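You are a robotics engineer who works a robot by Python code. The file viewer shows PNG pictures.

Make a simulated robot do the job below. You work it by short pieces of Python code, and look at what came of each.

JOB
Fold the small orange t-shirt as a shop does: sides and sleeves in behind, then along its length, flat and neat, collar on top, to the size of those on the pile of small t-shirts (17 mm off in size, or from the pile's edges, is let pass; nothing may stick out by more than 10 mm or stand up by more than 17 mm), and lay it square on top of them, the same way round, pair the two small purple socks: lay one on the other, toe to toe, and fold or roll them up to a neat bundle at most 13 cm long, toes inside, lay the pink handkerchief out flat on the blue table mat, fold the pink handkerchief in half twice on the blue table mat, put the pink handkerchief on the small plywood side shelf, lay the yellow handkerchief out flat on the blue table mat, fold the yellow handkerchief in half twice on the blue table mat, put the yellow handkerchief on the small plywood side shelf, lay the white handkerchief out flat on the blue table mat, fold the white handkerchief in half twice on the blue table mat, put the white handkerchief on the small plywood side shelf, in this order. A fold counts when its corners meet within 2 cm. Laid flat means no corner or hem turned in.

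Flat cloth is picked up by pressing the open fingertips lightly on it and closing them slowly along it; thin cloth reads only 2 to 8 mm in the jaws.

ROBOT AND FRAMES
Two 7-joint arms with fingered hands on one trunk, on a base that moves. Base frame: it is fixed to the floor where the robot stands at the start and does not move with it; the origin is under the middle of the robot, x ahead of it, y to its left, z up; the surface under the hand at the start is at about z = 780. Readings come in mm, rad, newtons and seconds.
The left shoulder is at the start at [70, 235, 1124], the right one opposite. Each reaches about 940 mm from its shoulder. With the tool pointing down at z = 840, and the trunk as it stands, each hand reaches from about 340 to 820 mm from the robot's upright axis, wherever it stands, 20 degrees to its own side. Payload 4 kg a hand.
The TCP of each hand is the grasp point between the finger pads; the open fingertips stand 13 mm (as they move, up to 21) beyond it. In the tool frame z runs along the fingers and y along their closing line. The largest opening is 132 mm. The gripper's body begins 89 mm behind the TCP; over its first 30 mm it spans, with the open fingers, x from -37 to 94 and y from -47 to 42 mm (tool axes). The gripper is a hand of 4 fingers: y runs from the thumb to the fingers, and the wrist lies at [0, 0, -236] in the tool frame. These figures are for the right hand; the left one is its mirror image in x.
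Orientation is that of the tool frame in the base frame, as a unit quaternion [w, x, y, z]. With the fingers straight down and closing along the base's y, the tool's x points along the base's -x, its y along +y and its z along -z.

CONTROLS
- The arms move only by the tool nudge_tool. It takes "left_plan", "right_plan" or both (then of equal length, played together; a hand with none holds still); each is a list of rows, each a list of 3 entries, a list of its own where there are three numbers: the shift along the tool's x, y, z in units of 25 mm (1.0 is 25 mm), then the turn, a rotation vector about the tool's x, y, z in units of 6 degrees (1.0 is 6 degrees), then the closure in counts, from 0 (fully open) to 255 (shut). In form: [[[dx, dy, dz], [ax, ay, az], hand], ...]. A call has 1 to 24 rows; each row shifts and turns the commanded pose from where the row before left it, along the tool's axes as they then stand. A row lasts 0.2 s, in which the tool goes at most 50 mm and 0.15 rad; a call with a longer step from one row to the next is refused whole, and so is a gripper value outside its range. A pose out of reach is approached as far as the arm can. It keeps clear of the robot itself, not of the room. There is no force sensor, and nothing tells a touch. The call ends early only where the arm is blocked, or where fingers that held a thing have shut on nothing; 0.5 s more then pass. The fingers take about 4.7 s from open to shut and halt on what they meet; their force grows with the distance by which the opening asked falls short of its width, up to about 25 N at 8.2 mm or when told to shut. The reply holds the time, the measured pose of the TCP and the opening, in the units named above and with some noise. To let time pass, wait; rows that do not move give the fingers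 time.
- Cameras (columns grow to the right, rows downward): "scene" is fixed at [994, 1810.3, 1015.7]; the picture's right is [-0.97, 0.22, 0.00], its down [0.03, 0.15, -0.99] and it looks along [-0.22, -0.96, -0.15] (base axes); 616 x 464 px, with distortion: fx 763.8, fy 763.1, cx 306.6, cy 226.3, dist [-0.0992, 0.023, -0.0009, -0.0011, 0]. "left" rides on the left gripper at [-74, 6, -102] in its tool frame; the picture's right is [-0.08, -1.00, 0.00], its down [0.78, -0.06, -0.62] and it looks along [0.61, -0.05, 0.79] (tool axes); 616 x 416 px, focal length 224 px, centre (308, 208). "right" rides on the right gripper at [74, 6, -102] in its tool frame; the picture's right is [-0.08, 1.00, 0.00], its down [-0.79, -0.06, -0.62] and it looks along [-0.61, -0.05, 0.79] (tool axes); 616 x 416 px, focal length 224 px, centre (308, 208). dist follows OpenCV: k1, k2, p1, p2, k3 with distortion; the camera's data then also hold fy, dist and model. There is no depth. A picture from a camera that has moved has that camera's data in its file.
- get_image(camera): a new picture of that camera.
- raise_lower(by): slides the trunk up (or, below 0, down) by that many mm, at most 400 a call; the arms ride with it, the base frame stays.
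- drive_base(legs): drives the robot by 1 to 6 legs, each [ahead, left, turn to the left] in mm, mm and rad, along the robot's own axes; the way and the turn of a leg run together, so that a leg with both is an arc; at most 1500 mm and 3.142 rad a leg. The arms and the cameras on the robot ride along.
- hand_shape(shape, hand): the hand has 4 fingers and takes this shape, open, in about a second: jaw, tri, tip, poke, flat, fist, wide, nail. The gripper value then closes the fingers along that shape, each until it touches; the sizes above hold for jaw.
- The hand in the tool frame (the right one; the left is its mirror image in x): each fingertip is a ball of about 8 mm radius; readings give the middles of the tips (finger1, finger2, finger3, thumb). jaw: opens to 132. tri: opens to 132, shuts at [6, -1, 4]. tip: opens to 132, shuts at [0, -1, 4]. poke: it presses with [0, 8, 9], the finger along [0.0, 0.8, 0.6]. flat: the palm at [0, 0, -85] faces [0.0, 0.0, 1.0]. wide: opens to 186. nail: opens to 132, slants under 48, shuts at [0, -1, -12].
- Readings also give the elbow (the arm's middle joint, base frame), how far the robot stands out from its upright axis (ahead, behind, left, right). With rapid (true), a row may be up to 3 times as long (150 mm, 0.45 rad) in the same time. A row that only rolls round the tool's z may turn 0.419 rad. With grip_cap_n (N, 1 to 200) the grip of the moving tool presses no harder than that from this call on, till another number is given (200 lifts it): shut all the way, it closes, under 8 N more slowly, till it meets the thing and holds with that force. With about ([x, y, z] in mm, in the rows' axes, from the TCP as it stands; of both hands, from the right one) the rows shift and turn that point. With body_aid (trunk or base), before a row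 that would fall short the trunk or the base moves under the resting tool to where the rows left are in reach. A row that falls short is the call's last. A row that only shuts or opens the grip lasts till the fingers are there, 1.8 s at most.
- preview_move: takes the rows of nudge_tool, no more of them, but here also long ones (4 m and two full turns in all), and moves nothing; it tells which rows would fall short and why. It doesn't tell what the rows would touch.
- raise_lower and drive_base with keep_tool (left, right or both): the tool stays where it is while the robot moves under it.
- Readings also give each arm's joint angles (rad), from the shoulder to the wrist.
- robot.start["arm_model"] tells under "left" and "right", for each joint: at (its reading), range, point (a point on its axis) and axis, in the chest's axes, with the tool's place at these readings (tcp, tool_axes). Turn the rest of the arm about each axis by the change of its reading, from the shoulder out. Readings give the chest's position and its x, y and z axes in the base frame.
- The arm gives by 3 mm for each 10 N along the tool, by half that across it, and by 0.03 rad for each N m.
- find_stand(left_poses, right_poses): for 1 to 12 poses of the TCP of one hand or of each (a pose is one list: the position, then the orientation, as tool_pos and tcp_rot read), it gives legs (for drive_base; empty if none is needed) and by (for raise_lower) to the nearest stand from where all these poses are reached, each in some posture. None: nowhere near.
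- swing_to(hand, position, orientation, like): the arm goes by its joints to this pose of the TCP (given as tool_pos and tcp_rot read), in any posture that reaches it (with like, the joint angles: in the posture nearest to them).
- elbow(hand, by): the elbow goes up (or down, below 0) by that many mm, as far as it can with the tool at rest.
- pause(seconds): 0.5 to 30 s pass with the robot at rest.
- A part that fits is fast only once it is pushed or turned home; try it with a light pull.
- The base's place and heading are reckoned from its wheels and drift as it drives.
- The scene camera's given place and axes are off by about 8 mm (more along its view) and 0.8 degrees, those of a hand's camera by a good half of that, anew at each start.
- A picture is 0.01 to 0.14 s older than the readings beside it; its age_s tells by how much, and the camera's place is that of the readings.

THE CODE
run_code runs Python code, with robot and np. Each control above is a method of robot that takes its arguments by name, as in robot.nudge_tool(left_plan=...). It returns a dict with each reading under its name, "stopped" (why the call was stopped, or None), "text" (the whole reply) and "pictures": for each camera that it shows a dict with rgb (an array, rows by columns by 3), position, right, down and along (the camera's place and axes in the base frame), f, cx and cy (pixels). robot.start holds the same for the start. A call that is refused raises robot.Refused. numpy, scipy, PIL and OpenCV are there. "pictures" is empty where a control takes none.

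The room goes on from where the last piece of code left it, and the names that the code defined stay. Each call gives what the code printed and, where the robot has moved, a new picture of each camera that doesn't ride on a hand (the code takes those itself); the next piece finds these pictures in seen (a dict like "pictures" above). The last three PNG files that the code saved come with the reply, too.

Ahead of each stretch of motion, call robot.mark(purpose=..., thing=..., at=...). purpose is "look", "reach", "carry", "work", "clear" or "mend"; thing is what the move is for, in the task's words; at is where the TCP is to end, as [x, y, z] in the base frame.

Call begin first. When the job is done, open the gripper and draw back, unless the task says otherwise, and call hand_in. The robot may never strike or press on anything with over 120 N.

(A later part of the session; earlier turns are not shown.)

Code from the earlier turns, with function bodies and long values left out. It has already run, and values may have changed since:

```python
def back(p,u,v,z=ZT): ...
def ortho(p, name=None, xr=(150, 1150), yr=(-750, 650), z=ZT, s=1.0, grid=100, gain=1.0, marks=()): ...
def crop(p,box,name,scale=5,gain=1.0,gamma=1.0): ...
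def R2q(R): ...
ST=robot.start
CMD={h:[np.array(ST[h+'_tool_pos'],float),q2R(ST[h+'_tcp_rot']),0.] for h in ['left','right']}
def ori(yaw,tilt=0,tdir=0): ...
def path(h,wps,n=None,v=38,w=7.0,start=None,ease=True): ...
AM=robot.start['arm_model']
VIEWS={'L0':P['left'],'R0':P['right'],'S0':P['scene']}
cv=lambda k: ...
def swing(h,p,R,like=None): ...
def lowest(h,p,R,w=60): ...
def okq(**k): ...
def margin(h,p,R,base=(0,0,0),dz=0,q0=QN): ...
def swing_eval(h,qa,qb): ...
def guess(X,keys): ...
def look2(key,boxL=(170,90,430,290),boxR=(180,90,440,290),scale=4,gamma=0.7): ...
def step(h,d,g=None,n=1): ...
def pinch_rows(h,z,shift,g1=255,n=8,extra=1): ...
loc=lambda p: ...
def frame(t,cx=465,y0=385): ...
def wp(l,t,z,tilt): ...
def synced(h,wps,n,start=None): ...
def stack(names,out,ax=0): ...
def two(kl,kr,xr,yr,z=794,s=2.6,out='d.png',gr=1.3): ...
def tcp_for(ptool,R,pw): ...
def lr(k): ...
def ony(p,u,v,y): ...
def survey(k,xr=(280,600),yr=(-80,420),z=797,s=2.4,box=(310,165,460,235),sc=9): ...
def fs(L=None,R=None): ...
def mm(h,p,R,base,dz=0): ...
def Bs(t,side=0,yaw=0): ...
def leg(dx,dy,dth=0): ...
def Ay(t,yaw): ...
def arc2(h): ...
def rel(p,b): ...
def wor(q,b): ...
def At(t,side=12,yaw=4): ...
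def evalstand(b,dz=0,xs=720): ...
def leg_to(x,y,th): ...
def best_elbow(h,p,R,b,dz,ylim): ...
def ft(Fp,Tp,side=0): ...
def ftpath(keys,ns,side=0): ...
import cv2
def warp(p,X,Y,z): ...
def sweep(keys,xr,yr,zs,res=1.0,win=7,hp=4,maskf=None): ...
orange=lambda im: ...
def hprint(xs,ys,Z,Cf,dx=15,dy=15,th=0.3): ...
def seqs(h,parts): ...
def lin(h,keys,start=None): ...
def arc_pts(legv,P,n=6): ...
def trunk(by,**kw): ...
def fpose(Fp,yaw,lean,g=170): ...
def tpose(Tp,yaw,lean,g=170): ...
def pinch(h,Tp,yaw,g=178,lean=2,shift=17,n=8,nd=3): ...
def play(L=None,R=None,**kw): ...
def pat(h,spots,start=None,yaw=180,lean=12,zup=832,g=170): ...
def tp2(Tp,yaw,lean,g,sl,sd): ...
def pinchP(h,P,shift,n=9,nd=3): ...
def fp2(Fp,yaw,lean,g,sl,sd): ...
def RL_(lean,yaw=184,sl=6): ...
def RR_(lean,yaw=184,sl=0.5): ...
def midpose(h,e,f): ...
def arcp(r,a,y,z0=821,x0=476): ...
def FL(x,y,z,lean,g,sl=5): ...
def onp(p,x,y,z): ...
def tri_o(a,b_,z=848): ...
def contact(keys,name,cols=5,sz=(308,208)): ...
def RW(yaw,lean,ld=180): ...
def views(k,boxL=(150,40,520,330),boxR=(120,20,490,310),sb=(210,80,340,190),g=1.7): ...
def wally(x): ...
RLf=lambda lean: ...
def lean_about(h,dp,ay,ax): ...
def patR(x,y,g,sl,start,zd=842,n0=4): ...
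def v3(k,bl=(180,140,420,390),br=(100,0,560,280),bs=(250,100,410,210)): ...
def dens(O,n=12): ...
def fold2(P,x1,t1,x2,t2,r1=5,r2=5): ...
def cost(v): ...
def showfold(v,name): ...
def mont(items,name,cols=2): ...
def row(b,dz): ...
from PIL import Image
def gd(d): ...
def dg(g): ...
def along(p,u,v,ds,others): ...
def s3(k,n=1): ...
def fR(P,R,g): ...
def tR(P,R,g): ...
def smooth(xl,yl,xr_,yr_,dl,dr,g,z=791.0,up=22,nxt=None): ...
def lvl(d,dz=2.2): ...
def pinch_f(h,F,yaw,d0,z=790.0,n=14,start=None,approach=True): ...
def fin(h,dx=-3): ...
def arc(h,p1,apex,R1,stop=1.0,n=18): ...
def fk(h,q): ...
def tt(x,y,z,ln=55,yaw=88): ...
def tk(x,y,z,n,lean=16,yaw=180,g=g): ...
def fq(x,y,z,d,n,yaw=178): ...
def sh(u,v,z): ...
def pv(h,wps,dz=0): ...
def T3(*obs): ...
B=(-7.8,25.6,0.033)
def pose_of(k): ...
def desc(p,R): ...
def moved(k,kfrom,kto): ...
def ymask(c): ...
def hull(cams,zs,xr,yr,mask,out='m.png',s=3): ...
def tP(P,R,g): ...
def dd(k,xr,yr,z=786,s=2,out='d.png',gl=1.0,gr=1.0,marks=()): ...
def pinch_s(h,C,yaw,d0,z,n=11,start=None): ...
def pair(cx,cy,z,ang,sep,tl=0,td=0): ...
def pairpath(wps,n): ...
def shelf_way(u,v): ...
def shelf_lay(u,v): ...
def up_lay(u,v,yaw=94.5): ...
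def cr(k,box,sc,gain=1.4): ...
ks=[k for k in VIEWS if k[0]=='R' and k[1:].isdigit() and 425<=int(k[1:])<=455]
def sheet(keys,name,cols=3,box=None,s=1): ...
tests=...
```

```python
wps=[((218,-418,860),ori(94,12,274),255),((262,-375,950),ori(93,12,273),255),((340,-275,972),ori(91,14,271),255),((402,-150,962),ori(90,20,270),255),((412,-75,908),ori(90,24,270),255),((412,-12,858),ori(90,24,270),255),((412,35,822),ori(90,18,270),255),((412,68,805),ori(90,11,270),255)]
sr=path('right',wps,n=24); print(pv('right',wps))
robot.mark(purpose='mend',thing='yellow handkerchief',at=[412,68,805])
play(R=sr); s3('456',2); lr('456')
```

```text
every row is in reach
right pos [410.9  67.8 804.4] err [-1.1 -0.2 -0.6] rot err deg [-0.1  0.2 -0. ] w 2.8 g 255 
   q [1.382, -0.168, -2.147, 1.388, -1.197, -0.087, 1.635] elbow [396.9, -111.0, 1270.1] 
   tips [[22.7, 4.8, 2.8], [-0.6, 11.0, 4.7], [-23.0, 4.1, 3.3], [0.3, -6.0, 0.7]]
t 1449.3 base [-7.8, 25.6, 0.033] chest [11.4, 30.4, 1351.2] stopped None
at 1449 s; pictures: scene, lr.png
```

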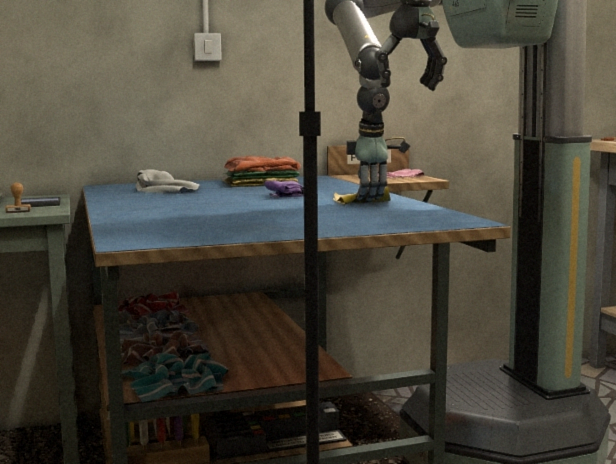

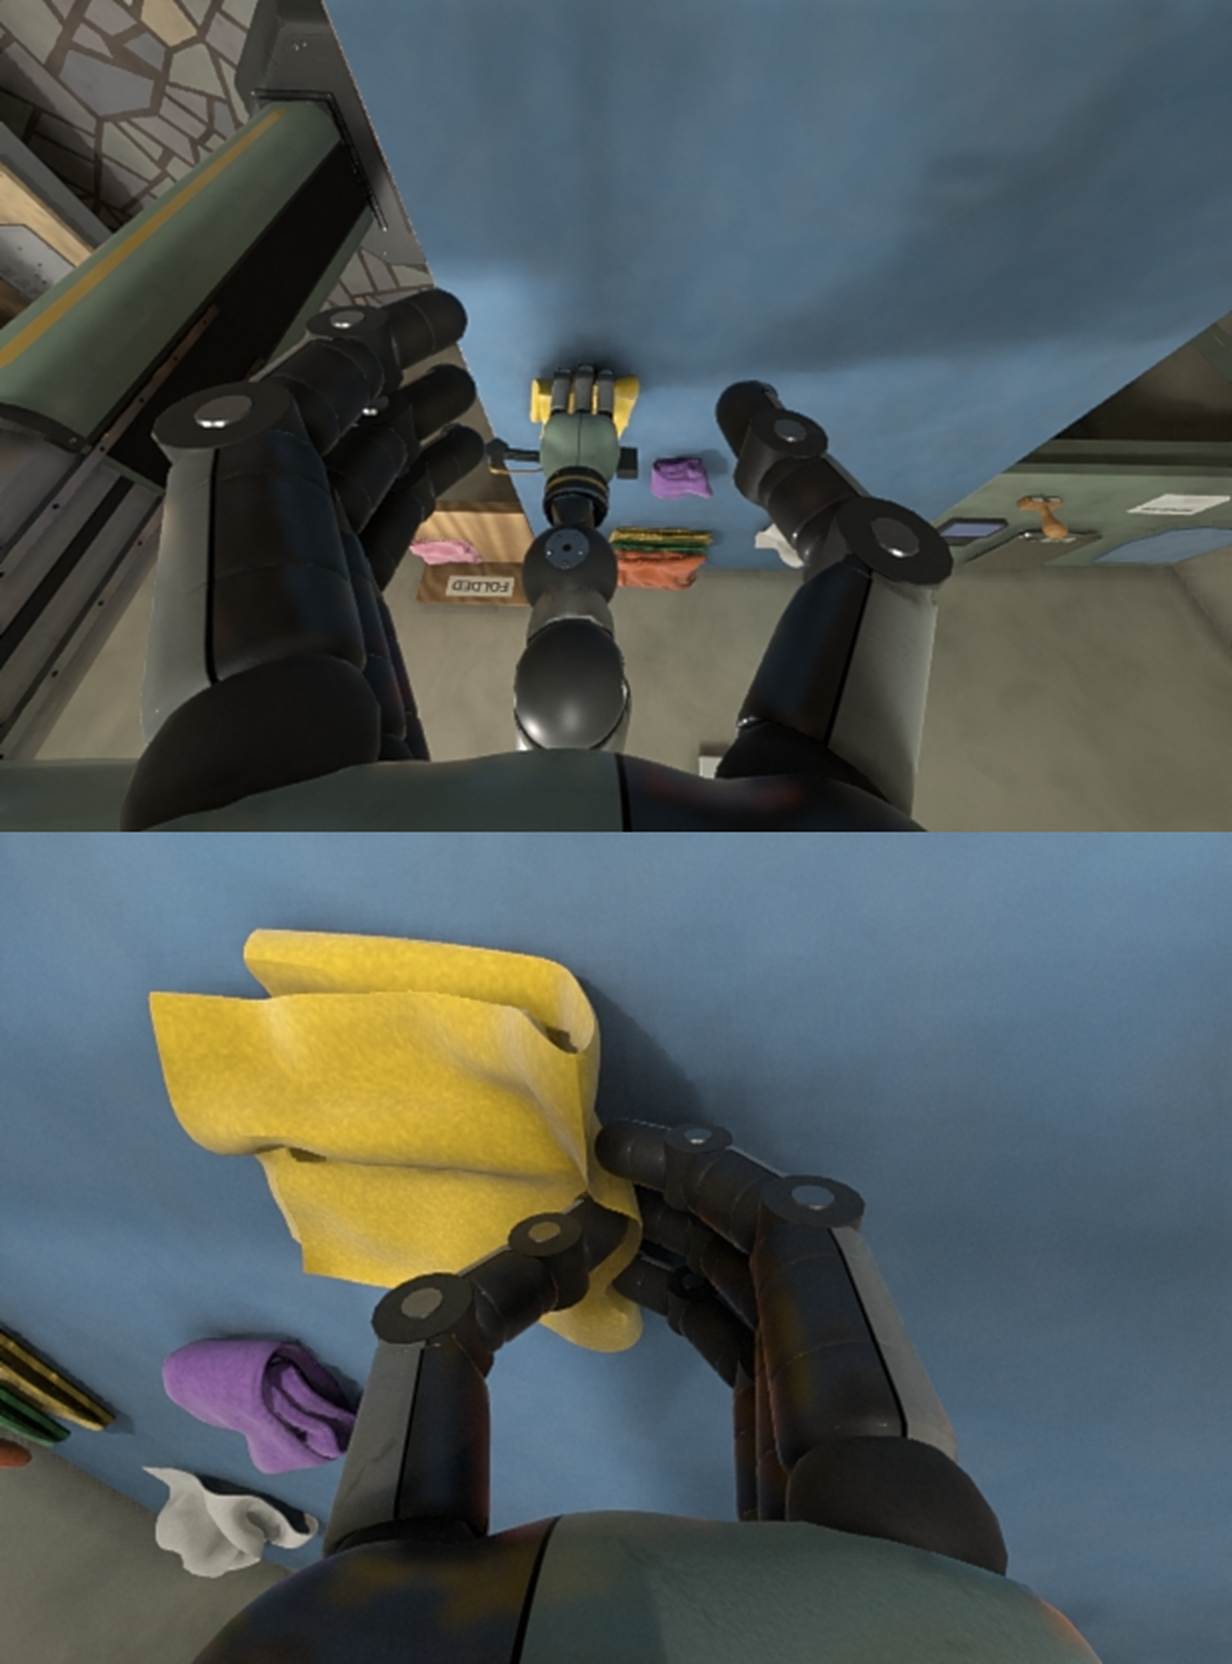

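```python
P,R,_=CMD['right']; T=P+R.apply([0,-9.7,3.5]); print(T)
keys=[tP(T,ori(90,6,270),gd(30))+(3,),tP(T+[0,0,2],ori(90,0,270),gd(50))+(4,),tP(T+[0,0,4],ori(90,0,270),gd(62))+(2,)]
s=lin('right',keys)
s+=path('right',[(keys[-1][0]+[0,0,35],ori(90),gd(62)),((415,40,875),ori(90),gd(62)),((415,-30,880),ori(90),gd(62))],n=8,start=keys[-1][:3])
robot.mark(purpose='mend',thing='yellow handkerchief',at=[415,-30,880])
play(R=s); s3('457',2); lr('457'); ortho(cv('R457'),'d.png',z=787,xr=(300,540),yr=(-160,140),s=3,grid=50);
```

```text
[412.   57.8 803.4]
right pos [413.4 -30.3 879.6] err [-1.6 -0.3 -0.4] rot err deg [-0.3  0.2  0.3] w 42.7 g 170.00000000000003 
   q [1.559, 0.325, -2.077, 1.927, -1.094, -0.194, 1.59] elbow [412.1, -279.1, 1330.0] 
   tips [[23.6, 29.9, 4.5], [0.4, 28.8, 5.4], [-22.3, 30.4, 4.3], [-0.5, -31.1, 3.7]]
t 1453.1 base [-7.8, 25.6, 0.033] chest [11.3, 29.5, 1350.8] stopped None
at 1453 s; pictures: scene, lr.png, d.png
```

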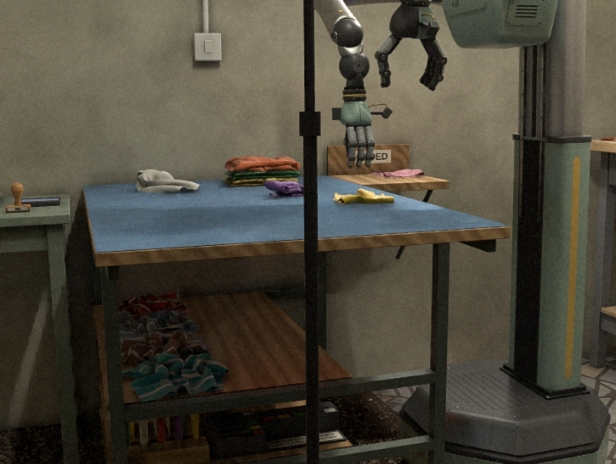

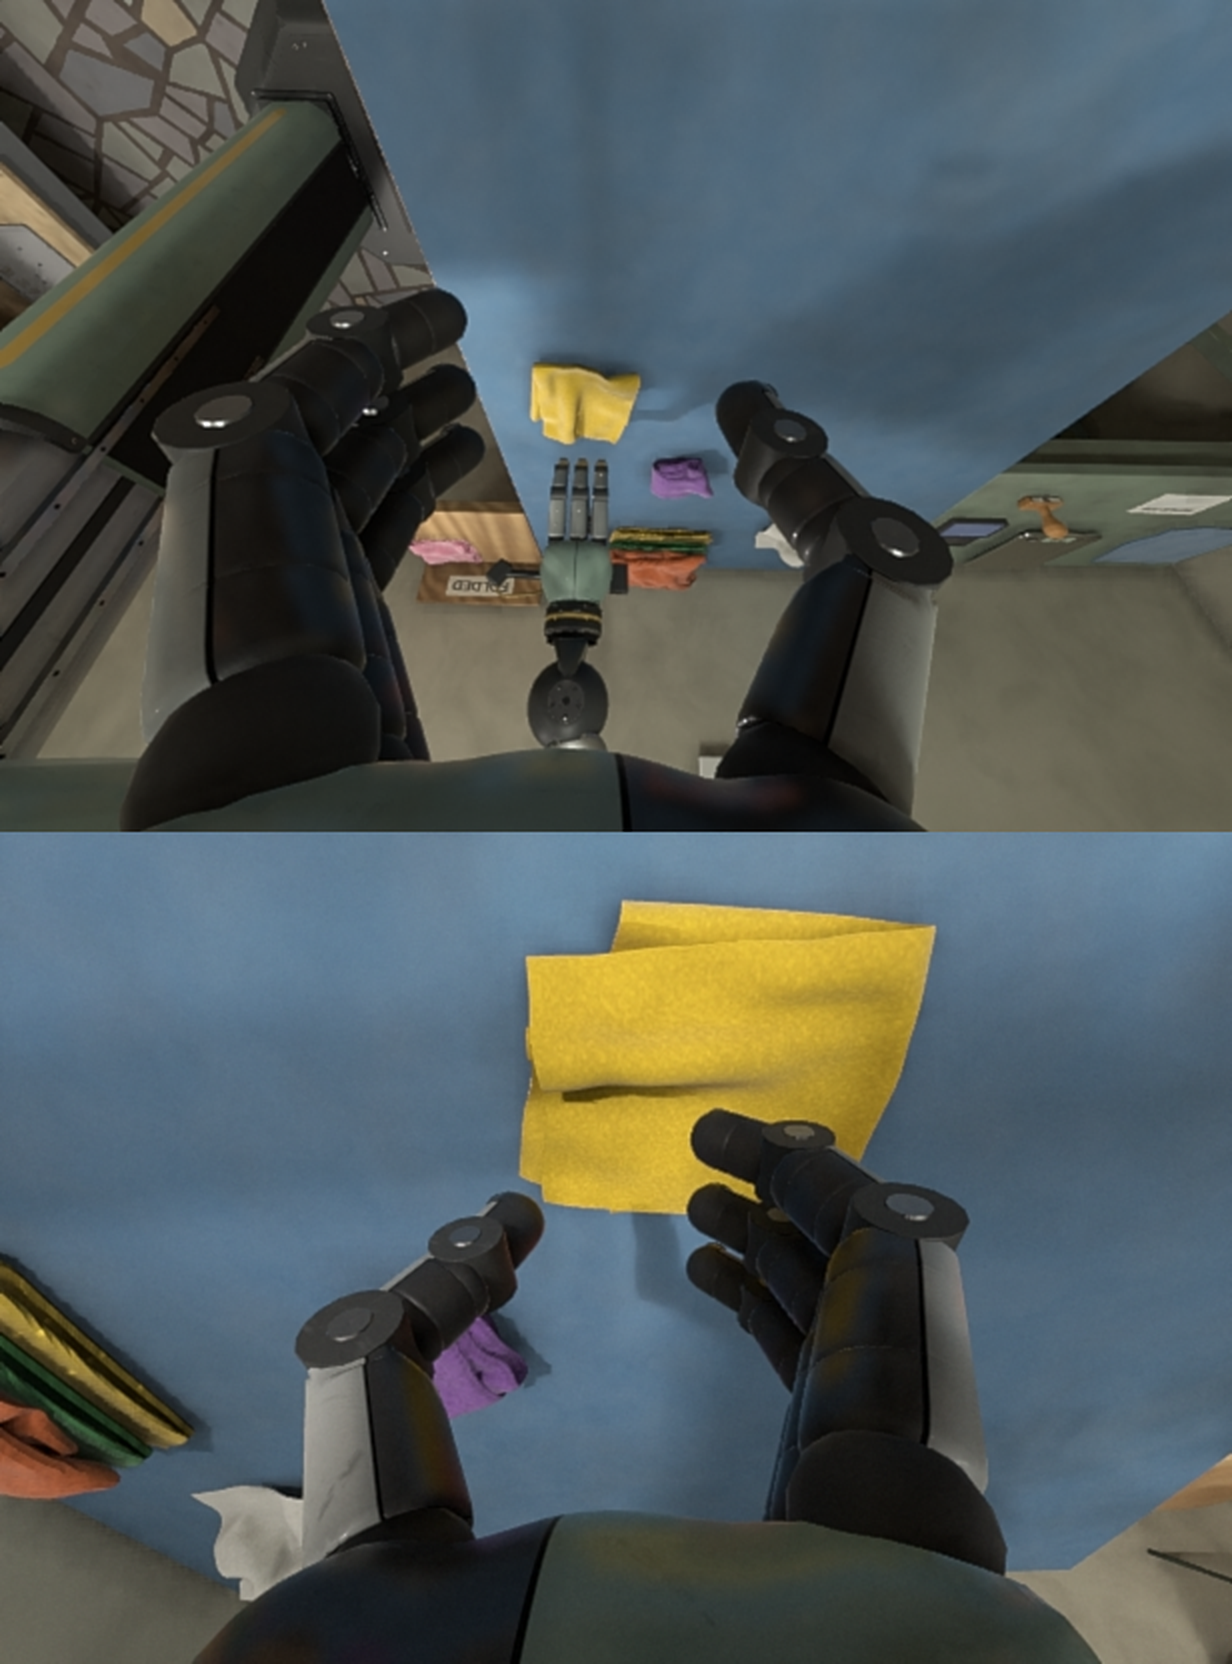

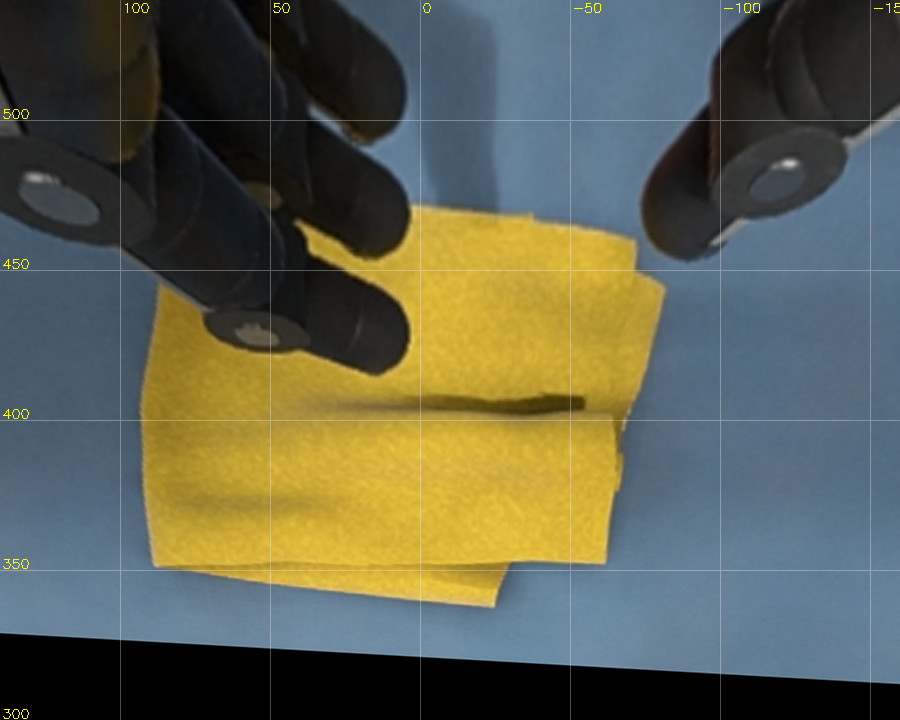

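```python
crop(VIEWS['R457'],(230,20,400,210),'c.png',scale=5)
g=gd(62)
a=fpose((433,-47,815),90,5,g); b=fpose((433,-47,792),90,5,g); c=fpose((461,-45,792),90,5,g); e=fpose((455,-45,806),90,5,g); f=fpose((425,-35,835),90,0,g)
s=path('right',[a],n=5)+lin('right',[(b[0]+[0,0,6],b[1],g,2),b+(2,),c+(5,),e+(2,),f+(3,)],start=a)
robot.mark(purpose='mend',thing='yellow handkerchief',at=list(np.round(f[0])))
play(R=s); s3('458',2); lr('458'); ortho(cv('R458'),'d.png',z=787,xr=(300,540),yr=(-160,140),s=3,grid=50);
```

```text
right pos [423.3 -65.5 839.4] err [-1.7 -0.2 -0.6] rot err deg [-0.2  0.1 -0.1] w 43.0 g 170.00000000000003 
   q [1.463, 0.417, -2.089, 1.862, -1.054, -0.262, 1.44] elbow [399.9, -311.0, 1297.8] 
   tips [[23.6, 29.9, 4.5], [0.3, 30.2, 6.6], [-23.6, 29.6, 5.7], [-0.5, -31.1, 3.7]]
t 1457.3 base [-7.7, 25.6, 0.033] chest [11.0, 29.2, 1350.6] stopped None
at 1457 s; pictures: scene, c.png, lr.png, d.png
```

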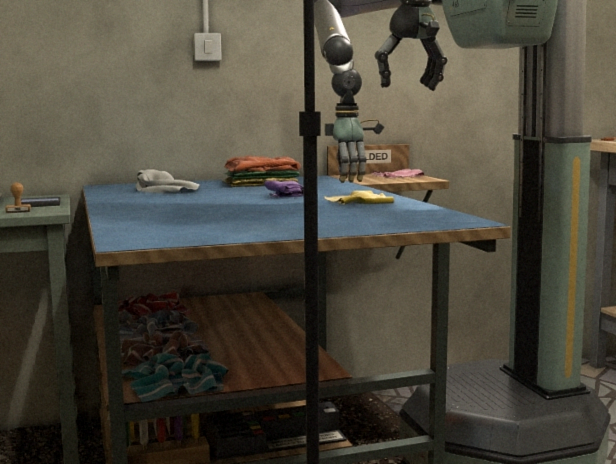

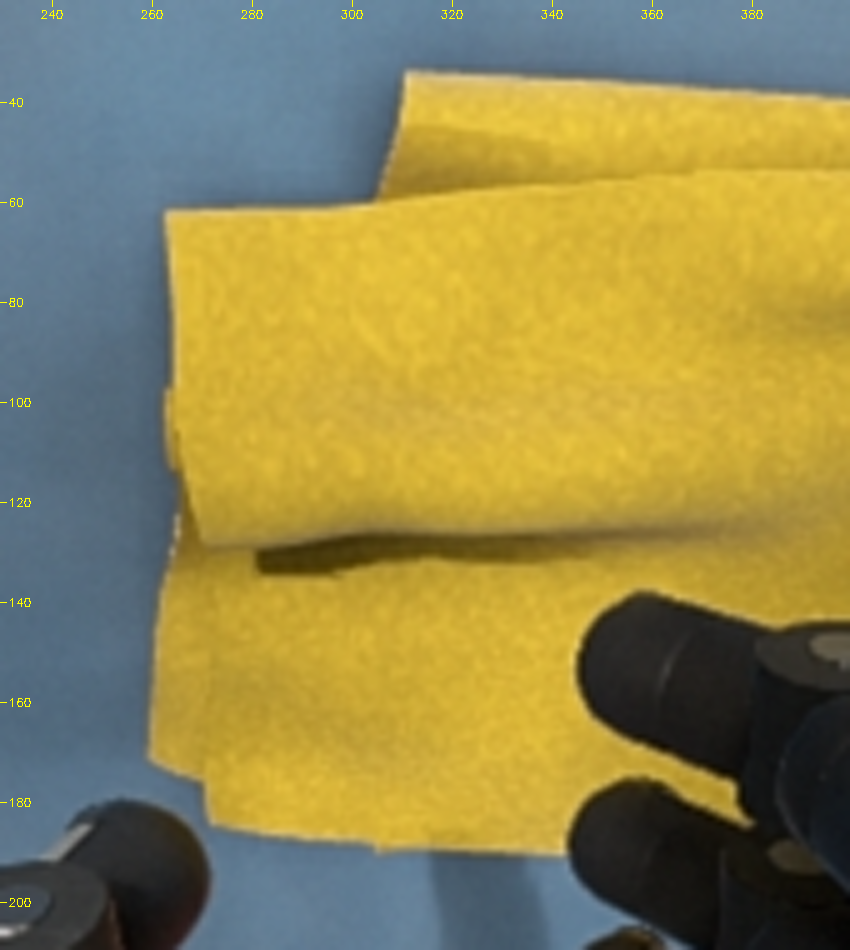

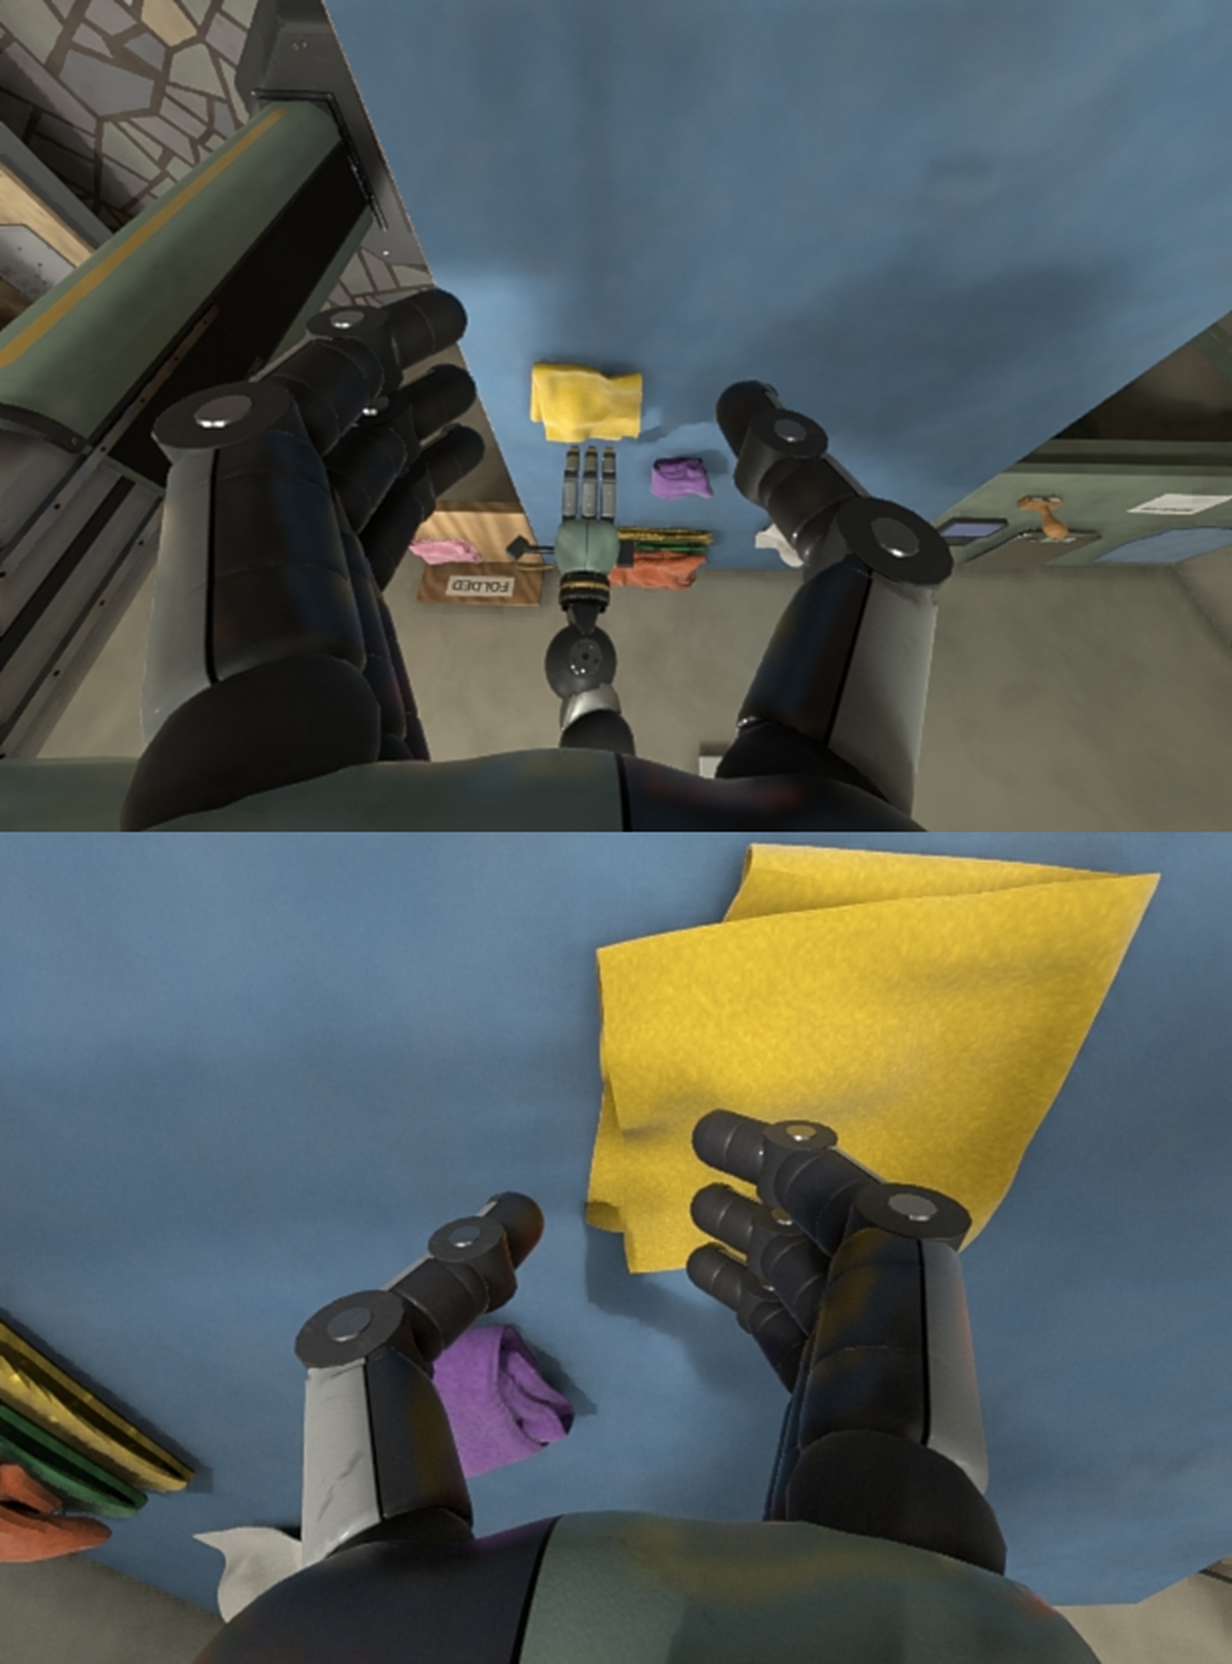

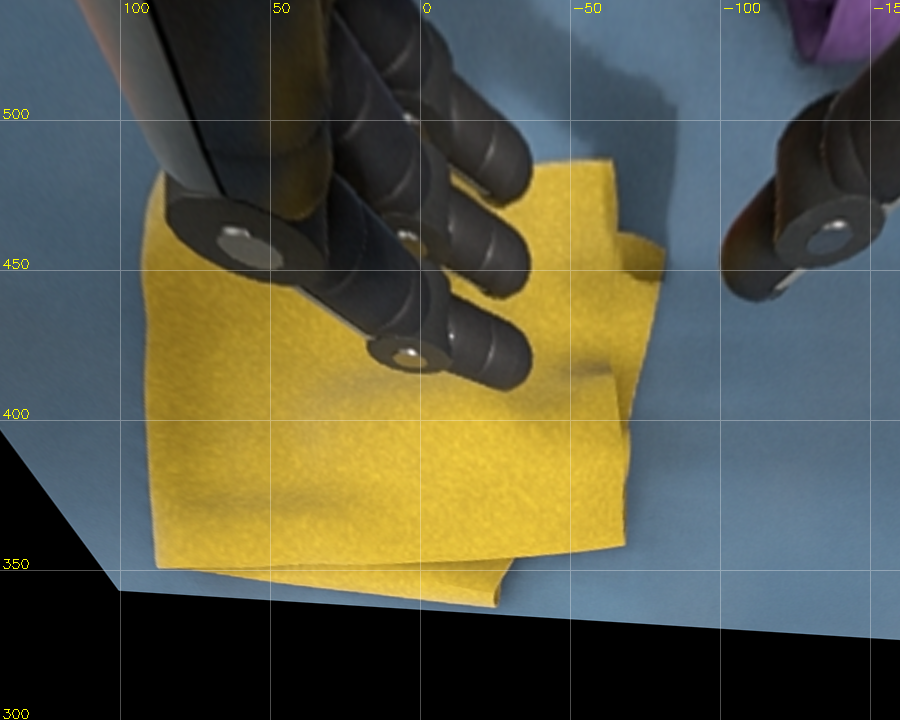

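```python
c_=cv('R458')
for uv in [(293,196),(297,199),(312,200),(315,220)]: print(uv,np.round(back(c_,*uv,786),1))
crop(VIEWS['R458'],(270,110,360,230),'c.png',scale=8)
g=gd(62)
a=tpose((451,-75,812),90,14,g); b=tpose((451,-75,790.8),90,14,g); c=tpose((481,-72,790.8),90,14,g); e=tpose((479,-75,806),90,12,g); f=fpose((422,-30,835),90,0,g)
s=path('right',[a],n=5)+lin('right',[(b[0]+[0,0,6],b[1],g,2),b+(2,),c+(6,),e+(2,),f+(4,)],start=a)
robot.mark(purpose='mend',thing='yellow handkerchief',at=list(np.round(f[0])))
play(R=s); s3('459',2); lr('459'); ortho(cv('R459'),'d.png',z=787,xr=(300,540),yr=(-160,140),s=3,grid=50);
```

```text
(293, 196) [458.6 -81.6 786. ]
(297, 199) [462.  -78.4 786. ]
(312, 200) [463.9 -65.2 786. ]
(315, 220) [487.6 -63.5 786. ]
right pos [419.8 -61.  839.7] err [-2.2 -0.7 -0.3] rot err deg [ 0.1  0.2 -0.2] w 43.8 g 170.00000000000003 
   q [1.461, 0.412, -2.087, 1.868, -1.051, -0.264, 1.452] elbow [400.9, -309.1, 1297.9] 
   tips [[23.6, 29.9, 4.5], [0.3, 30.2, 6.6], [-23.6, 29.6, 5.7], [0.6, -31.0, 2.2]]
t 1461.9 base [-7.8, 25.6, 0.033] chest [11.1, 29.6, 1350.5] stopped None
at 1462 s; pictures: scene, c.png, lr.png, d.png
```

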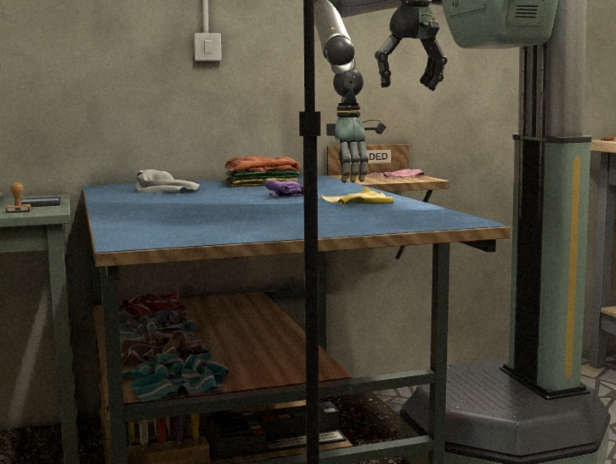

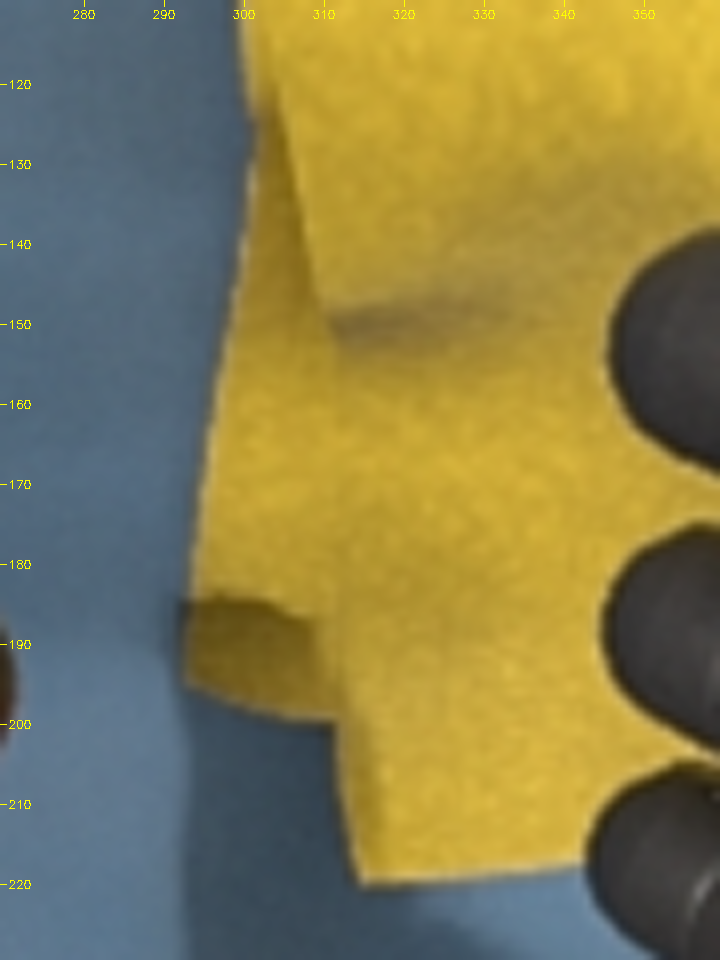

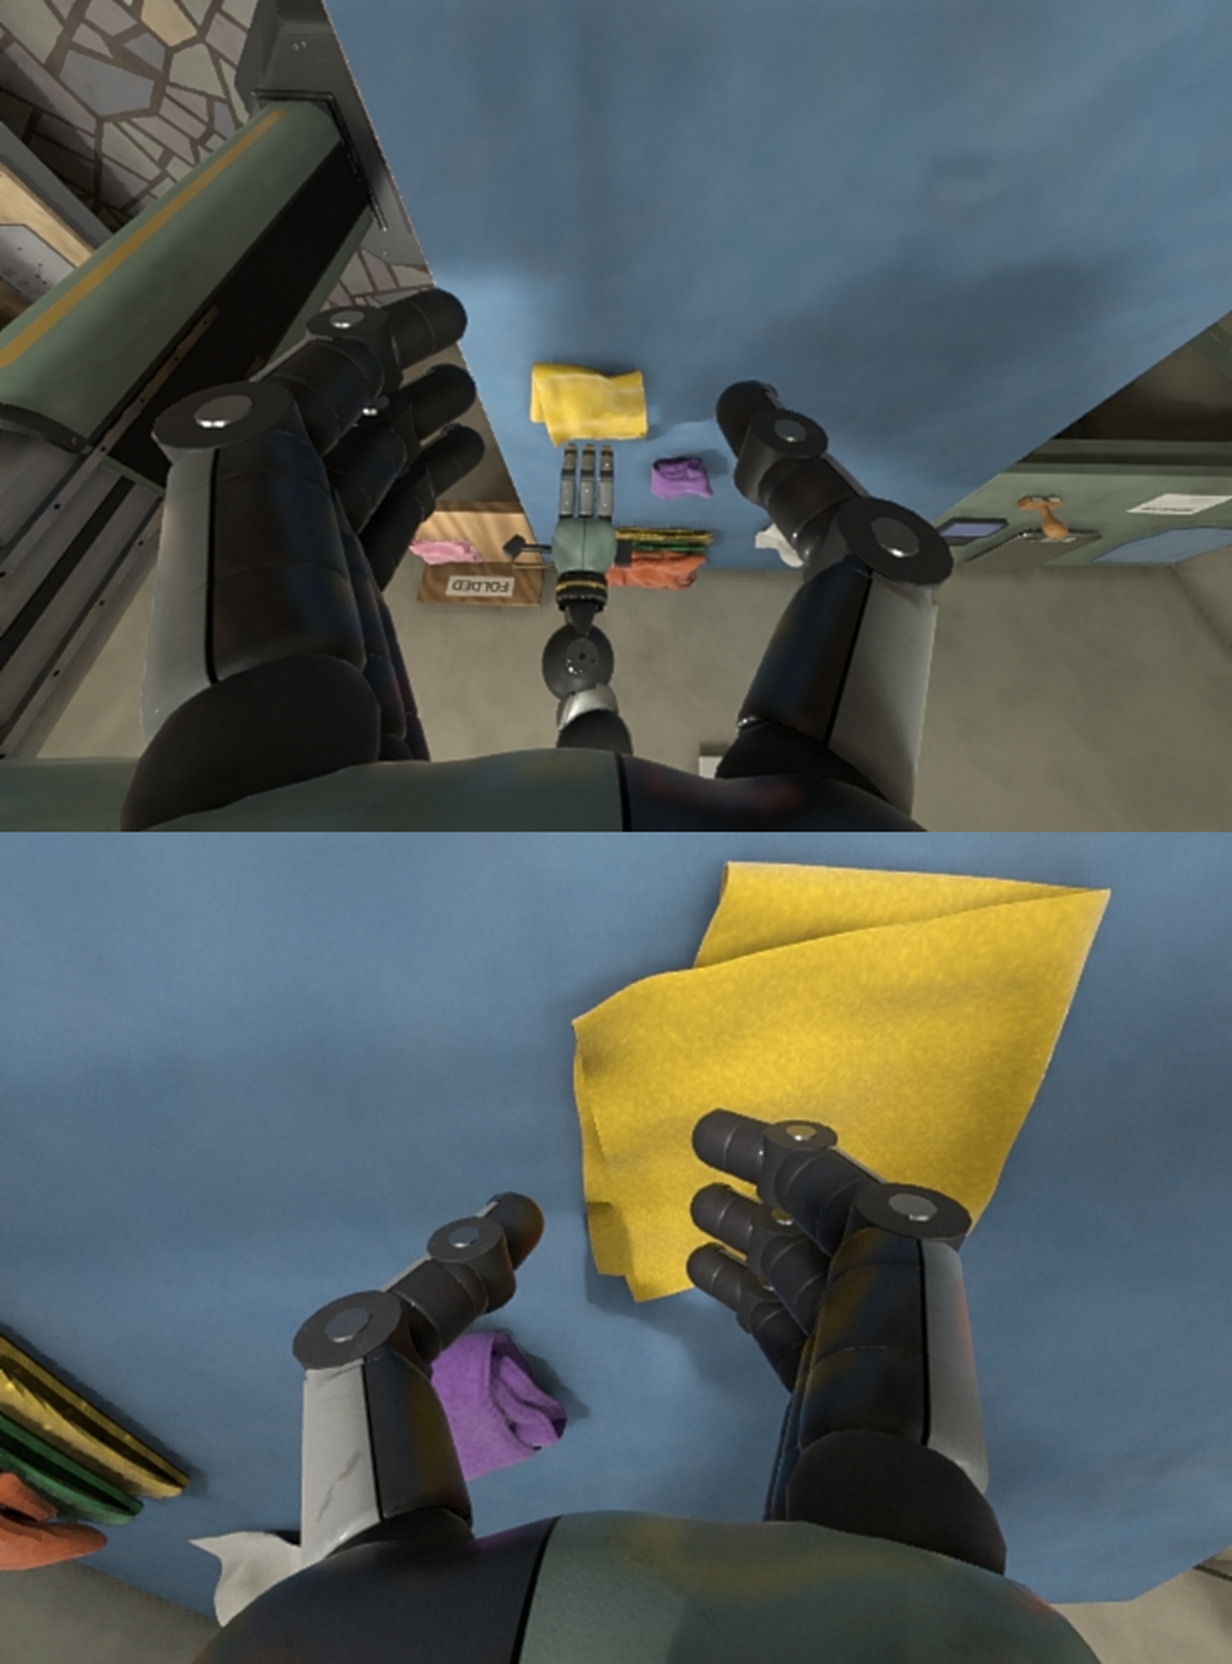

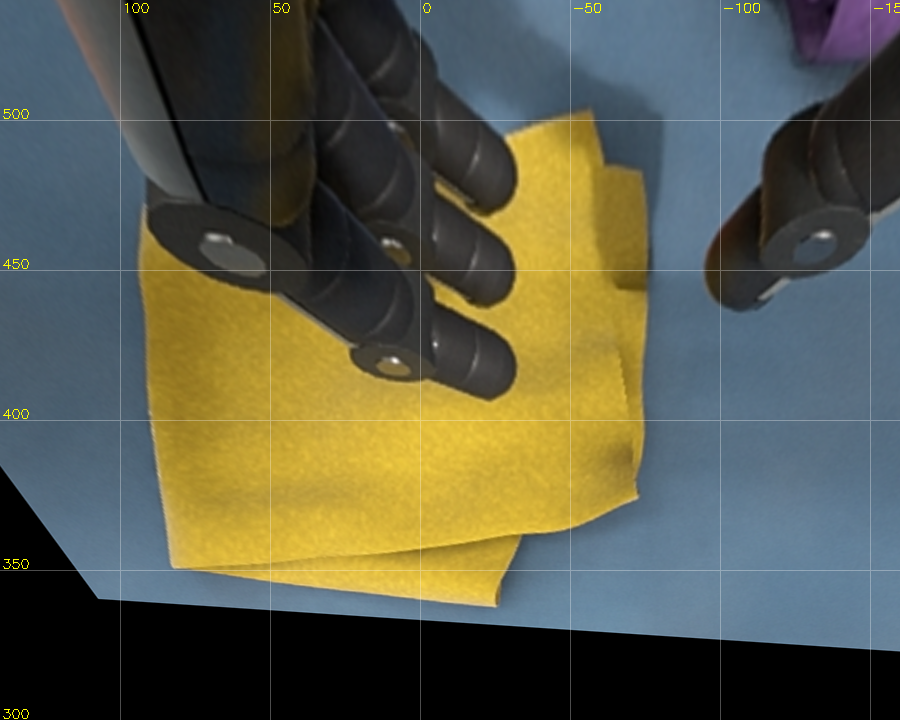

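```python
for p,R in (((438,-60,795),ori(93)),((438,-40,800),ori(93)),((433,198,808),ori(83,11,263)),((433,215,830),ori(83,0,263))):
    print(mm('left',p,R,B,0),np.round(margin('left',p,R,base=B)[1],2))
g=gd(66)
hv=fpose((437,-28,830),93,lvl(66),g)
wl=[((432,230,985),ori(150,10,270),g),((436,30,885),ori(105),g),hv]
wr=[((410,-130,885),ori(90),gd(62)),((395,-265,950),ori(90,12,90),gd(62))]
print(pv('left',wl),pv('right',wr))
sl=path('left',wl,n=17); sr=path('right',wr,n=9)
robot.mark(purpose='mend',thing='yellow handkerchief',at=list(np.round(hv[0])))
play(L=sl,R=sr); s3('460',2); lr('460'); dd('460',(300,540),(-160,140),z=787,s=3)
```

```text
0.25 [ 1.2 -0.1 -1.9  1.2 -1.1 -0.2 -1.8]
0.31 [ 1.3 -0.1 -2.   1.3 -1.1 -0.2 -1.7]
0.35 [ 1.5  0.6 -2.2  1.8 -0.7 -0.1 -2.2]
0.35 [ 1.5  0.6 -2.2  1.8 -0.9 -0.2 -2.1]
left hand would fall short: row 3 (row 3: the arm would meet the other arm; short by 91.0 mm and 0.192 rad; the last pose is in reach with the trunk moved by -450.0 mm; with body_aid the robot looks for a place from which the rows every row is in reach
left pos [438.4 -61.2 833.2] err [-0.3 -0.8 -0.7] rot err deg [ 0.2 -0.  -0.1] w 49.3 g 162.27272727272728 
   q [1.456, -0.234, -2.124, 1.321, -1.068, 0.002, -1.534] elbow [386.0, 170.0, 1296.0] 
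   tips [[-22.7, 32.3, 5.0], [0.1, 32.2, 5.4], [22.8, 31.8, 4.8], [0.1, -33.8, 2.4]]
right pos [ 394.1 -265.1  949.2] err [-0.9 -0.1 -0.8] rot err deg [0.1 0.1 0. ] w 43.8 g 170.00000000000003 
   q [1.773, 1.295, -2.136, 2.203, -1.065, -0.047, 0.878] elbow [204.0, -529.0, 1356.9] 
   tips [[23.6, 29.9, 4.5], [0.3, 30.2, 6.6], [-23.6, 29.6, 5.7], [0.6, -31.0, 2.2]]
t 1466.2 base [-7.8, 25.6, 0.033] chest [11.4, 24.4, 1351.1] stopped None
at 1466 s; pictures: scene, lr.png, d.png
```

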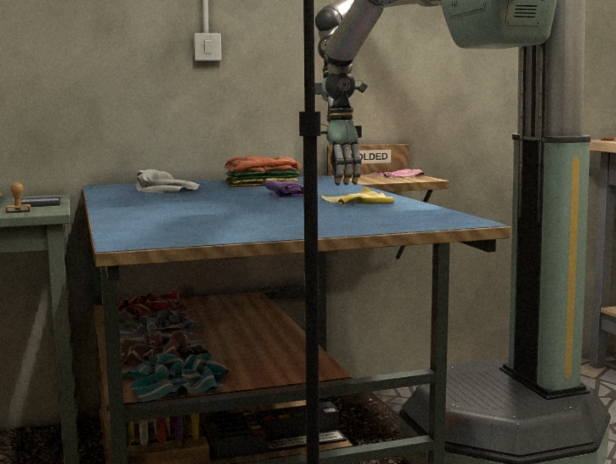

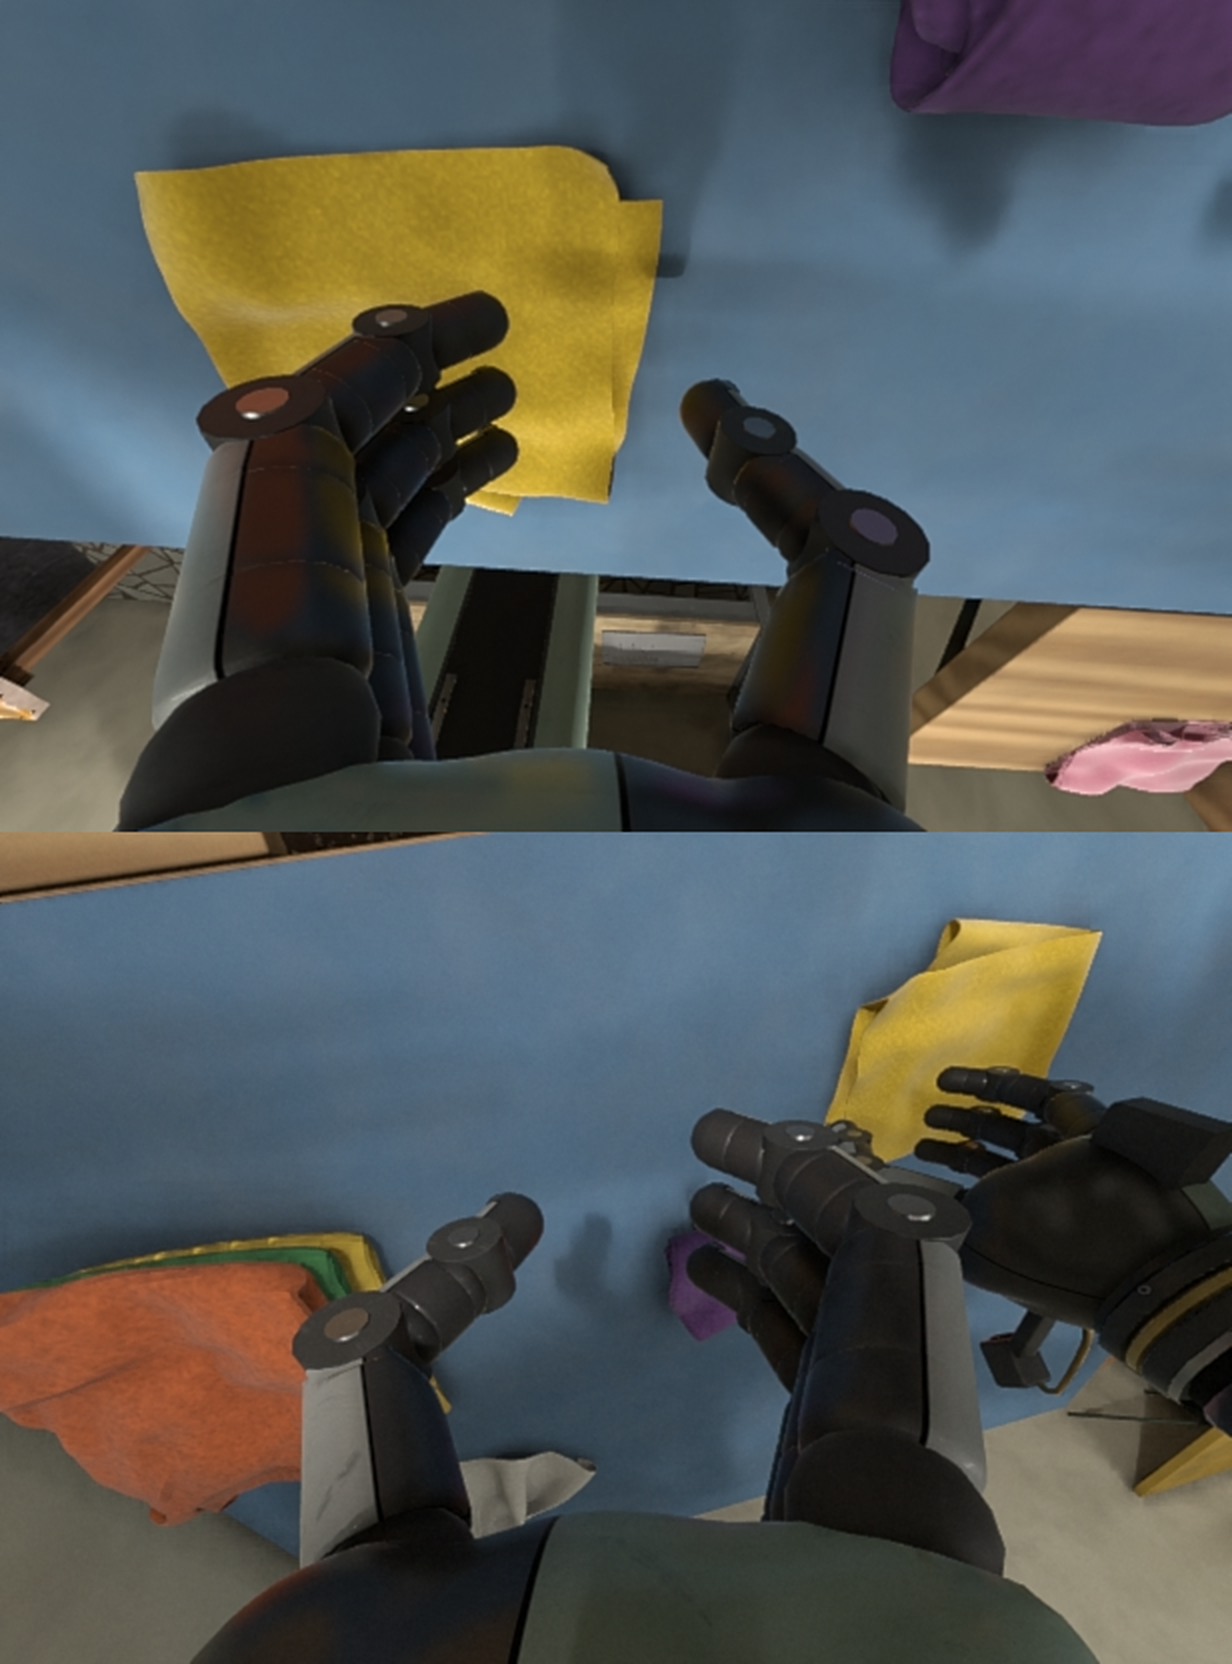

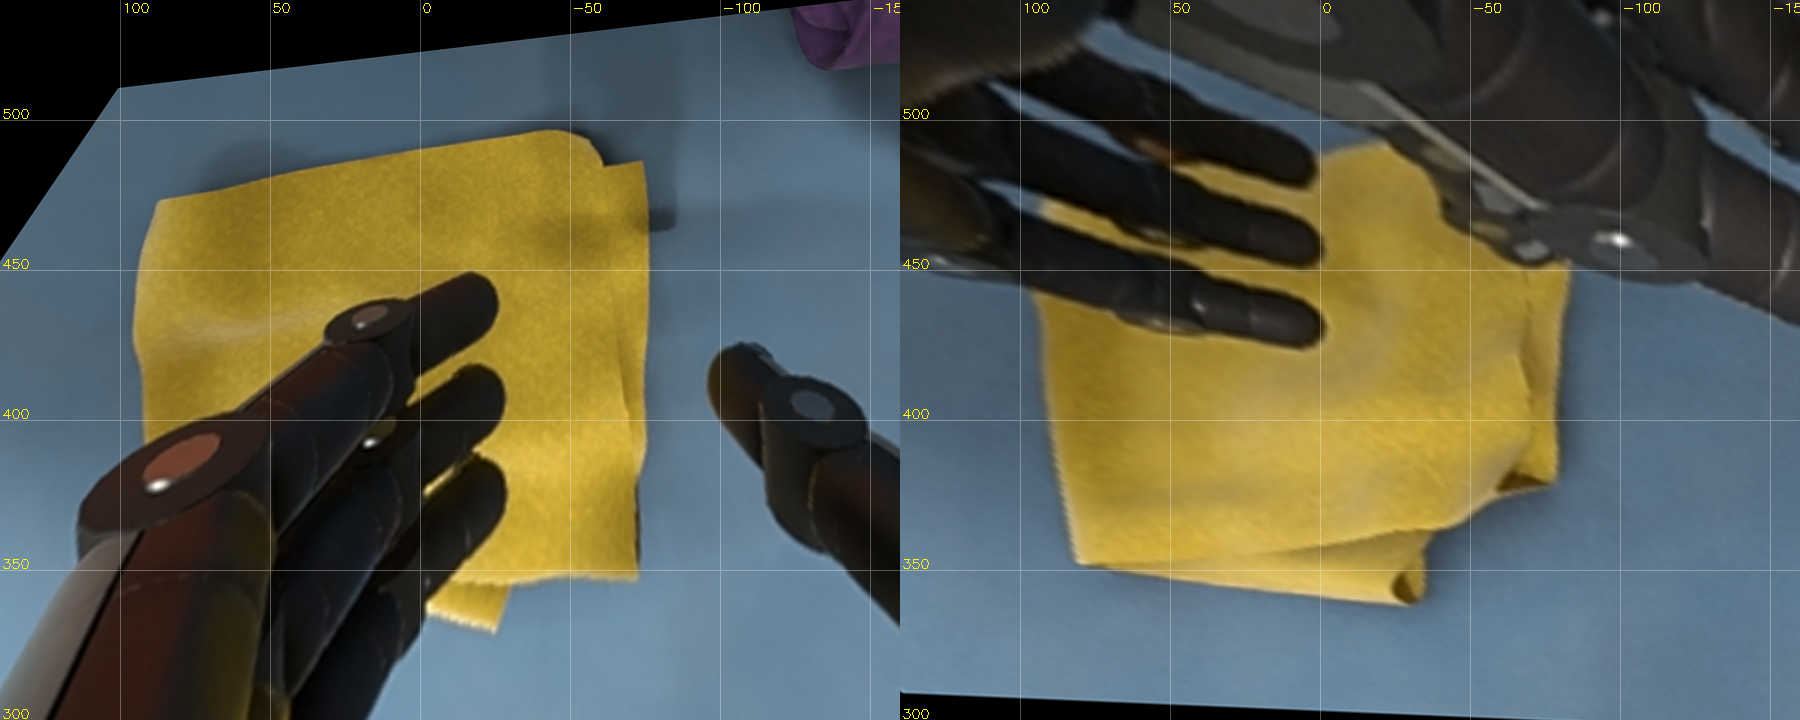

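```python
s=pinch_f('left',(437,-26),93,66,z=790.0,n=12)
robot.mark(purpose='mend',thing='yellow handkerchief',at=[437,-35,795])
play(L=s,grip_cap_n=12)
P=CMD['left'][0]
s=path('left',[(P+[0,3,15],ori(93),255),(P+[0,25,45],ori(92),255)],n=5)
play(L=s); s3('461',2); lr('461')
```

```text
left pos [437.2 -35.9 796.3] err [-0.3 -1.2  2. ] rot err deg [ 0.3 -0.  -0. ] w 7.0 g 255.0 
   q [1.323, -0.202, -2.08, 1.223, -1.147, -0.099, -1.646] elbow [379.0, 179.0, 1253.1] 
   tips [[-22.6, 6.7, 3.5], [0.6, 10.2, 4.0], [22.5, 5.7, 2.6], [0.1, -7.8, 2.4]]
t 1470.7 base [-7.8, 25.6, 0.033] chest [10.7, 24.8, 1350.9] stopped None
left pos [436.2  -7.5 837.6] err [-1.3  2.2 -1.7] rot err deg [ 0.3  0.1 -0.1] w 0.7 g 255 
   q [1.415, -0.017, -2.019, 1.503, -1.121, -0.138, -1.614] elbow [397.0, 242.0, 1281.9] 
   tips [[-22.5, 3.2, 3.2], [-0.6, 11.0, 6.4], [22.7, 1.9, 2.8], [-0.1, -5.1, 0.6]]
t 1473.3 base [-7.8, 25.6, 0.033] chest [11.3, 25.4, 1350.8] stopped None
at 1474 s; pictures: scene, lr.png
```

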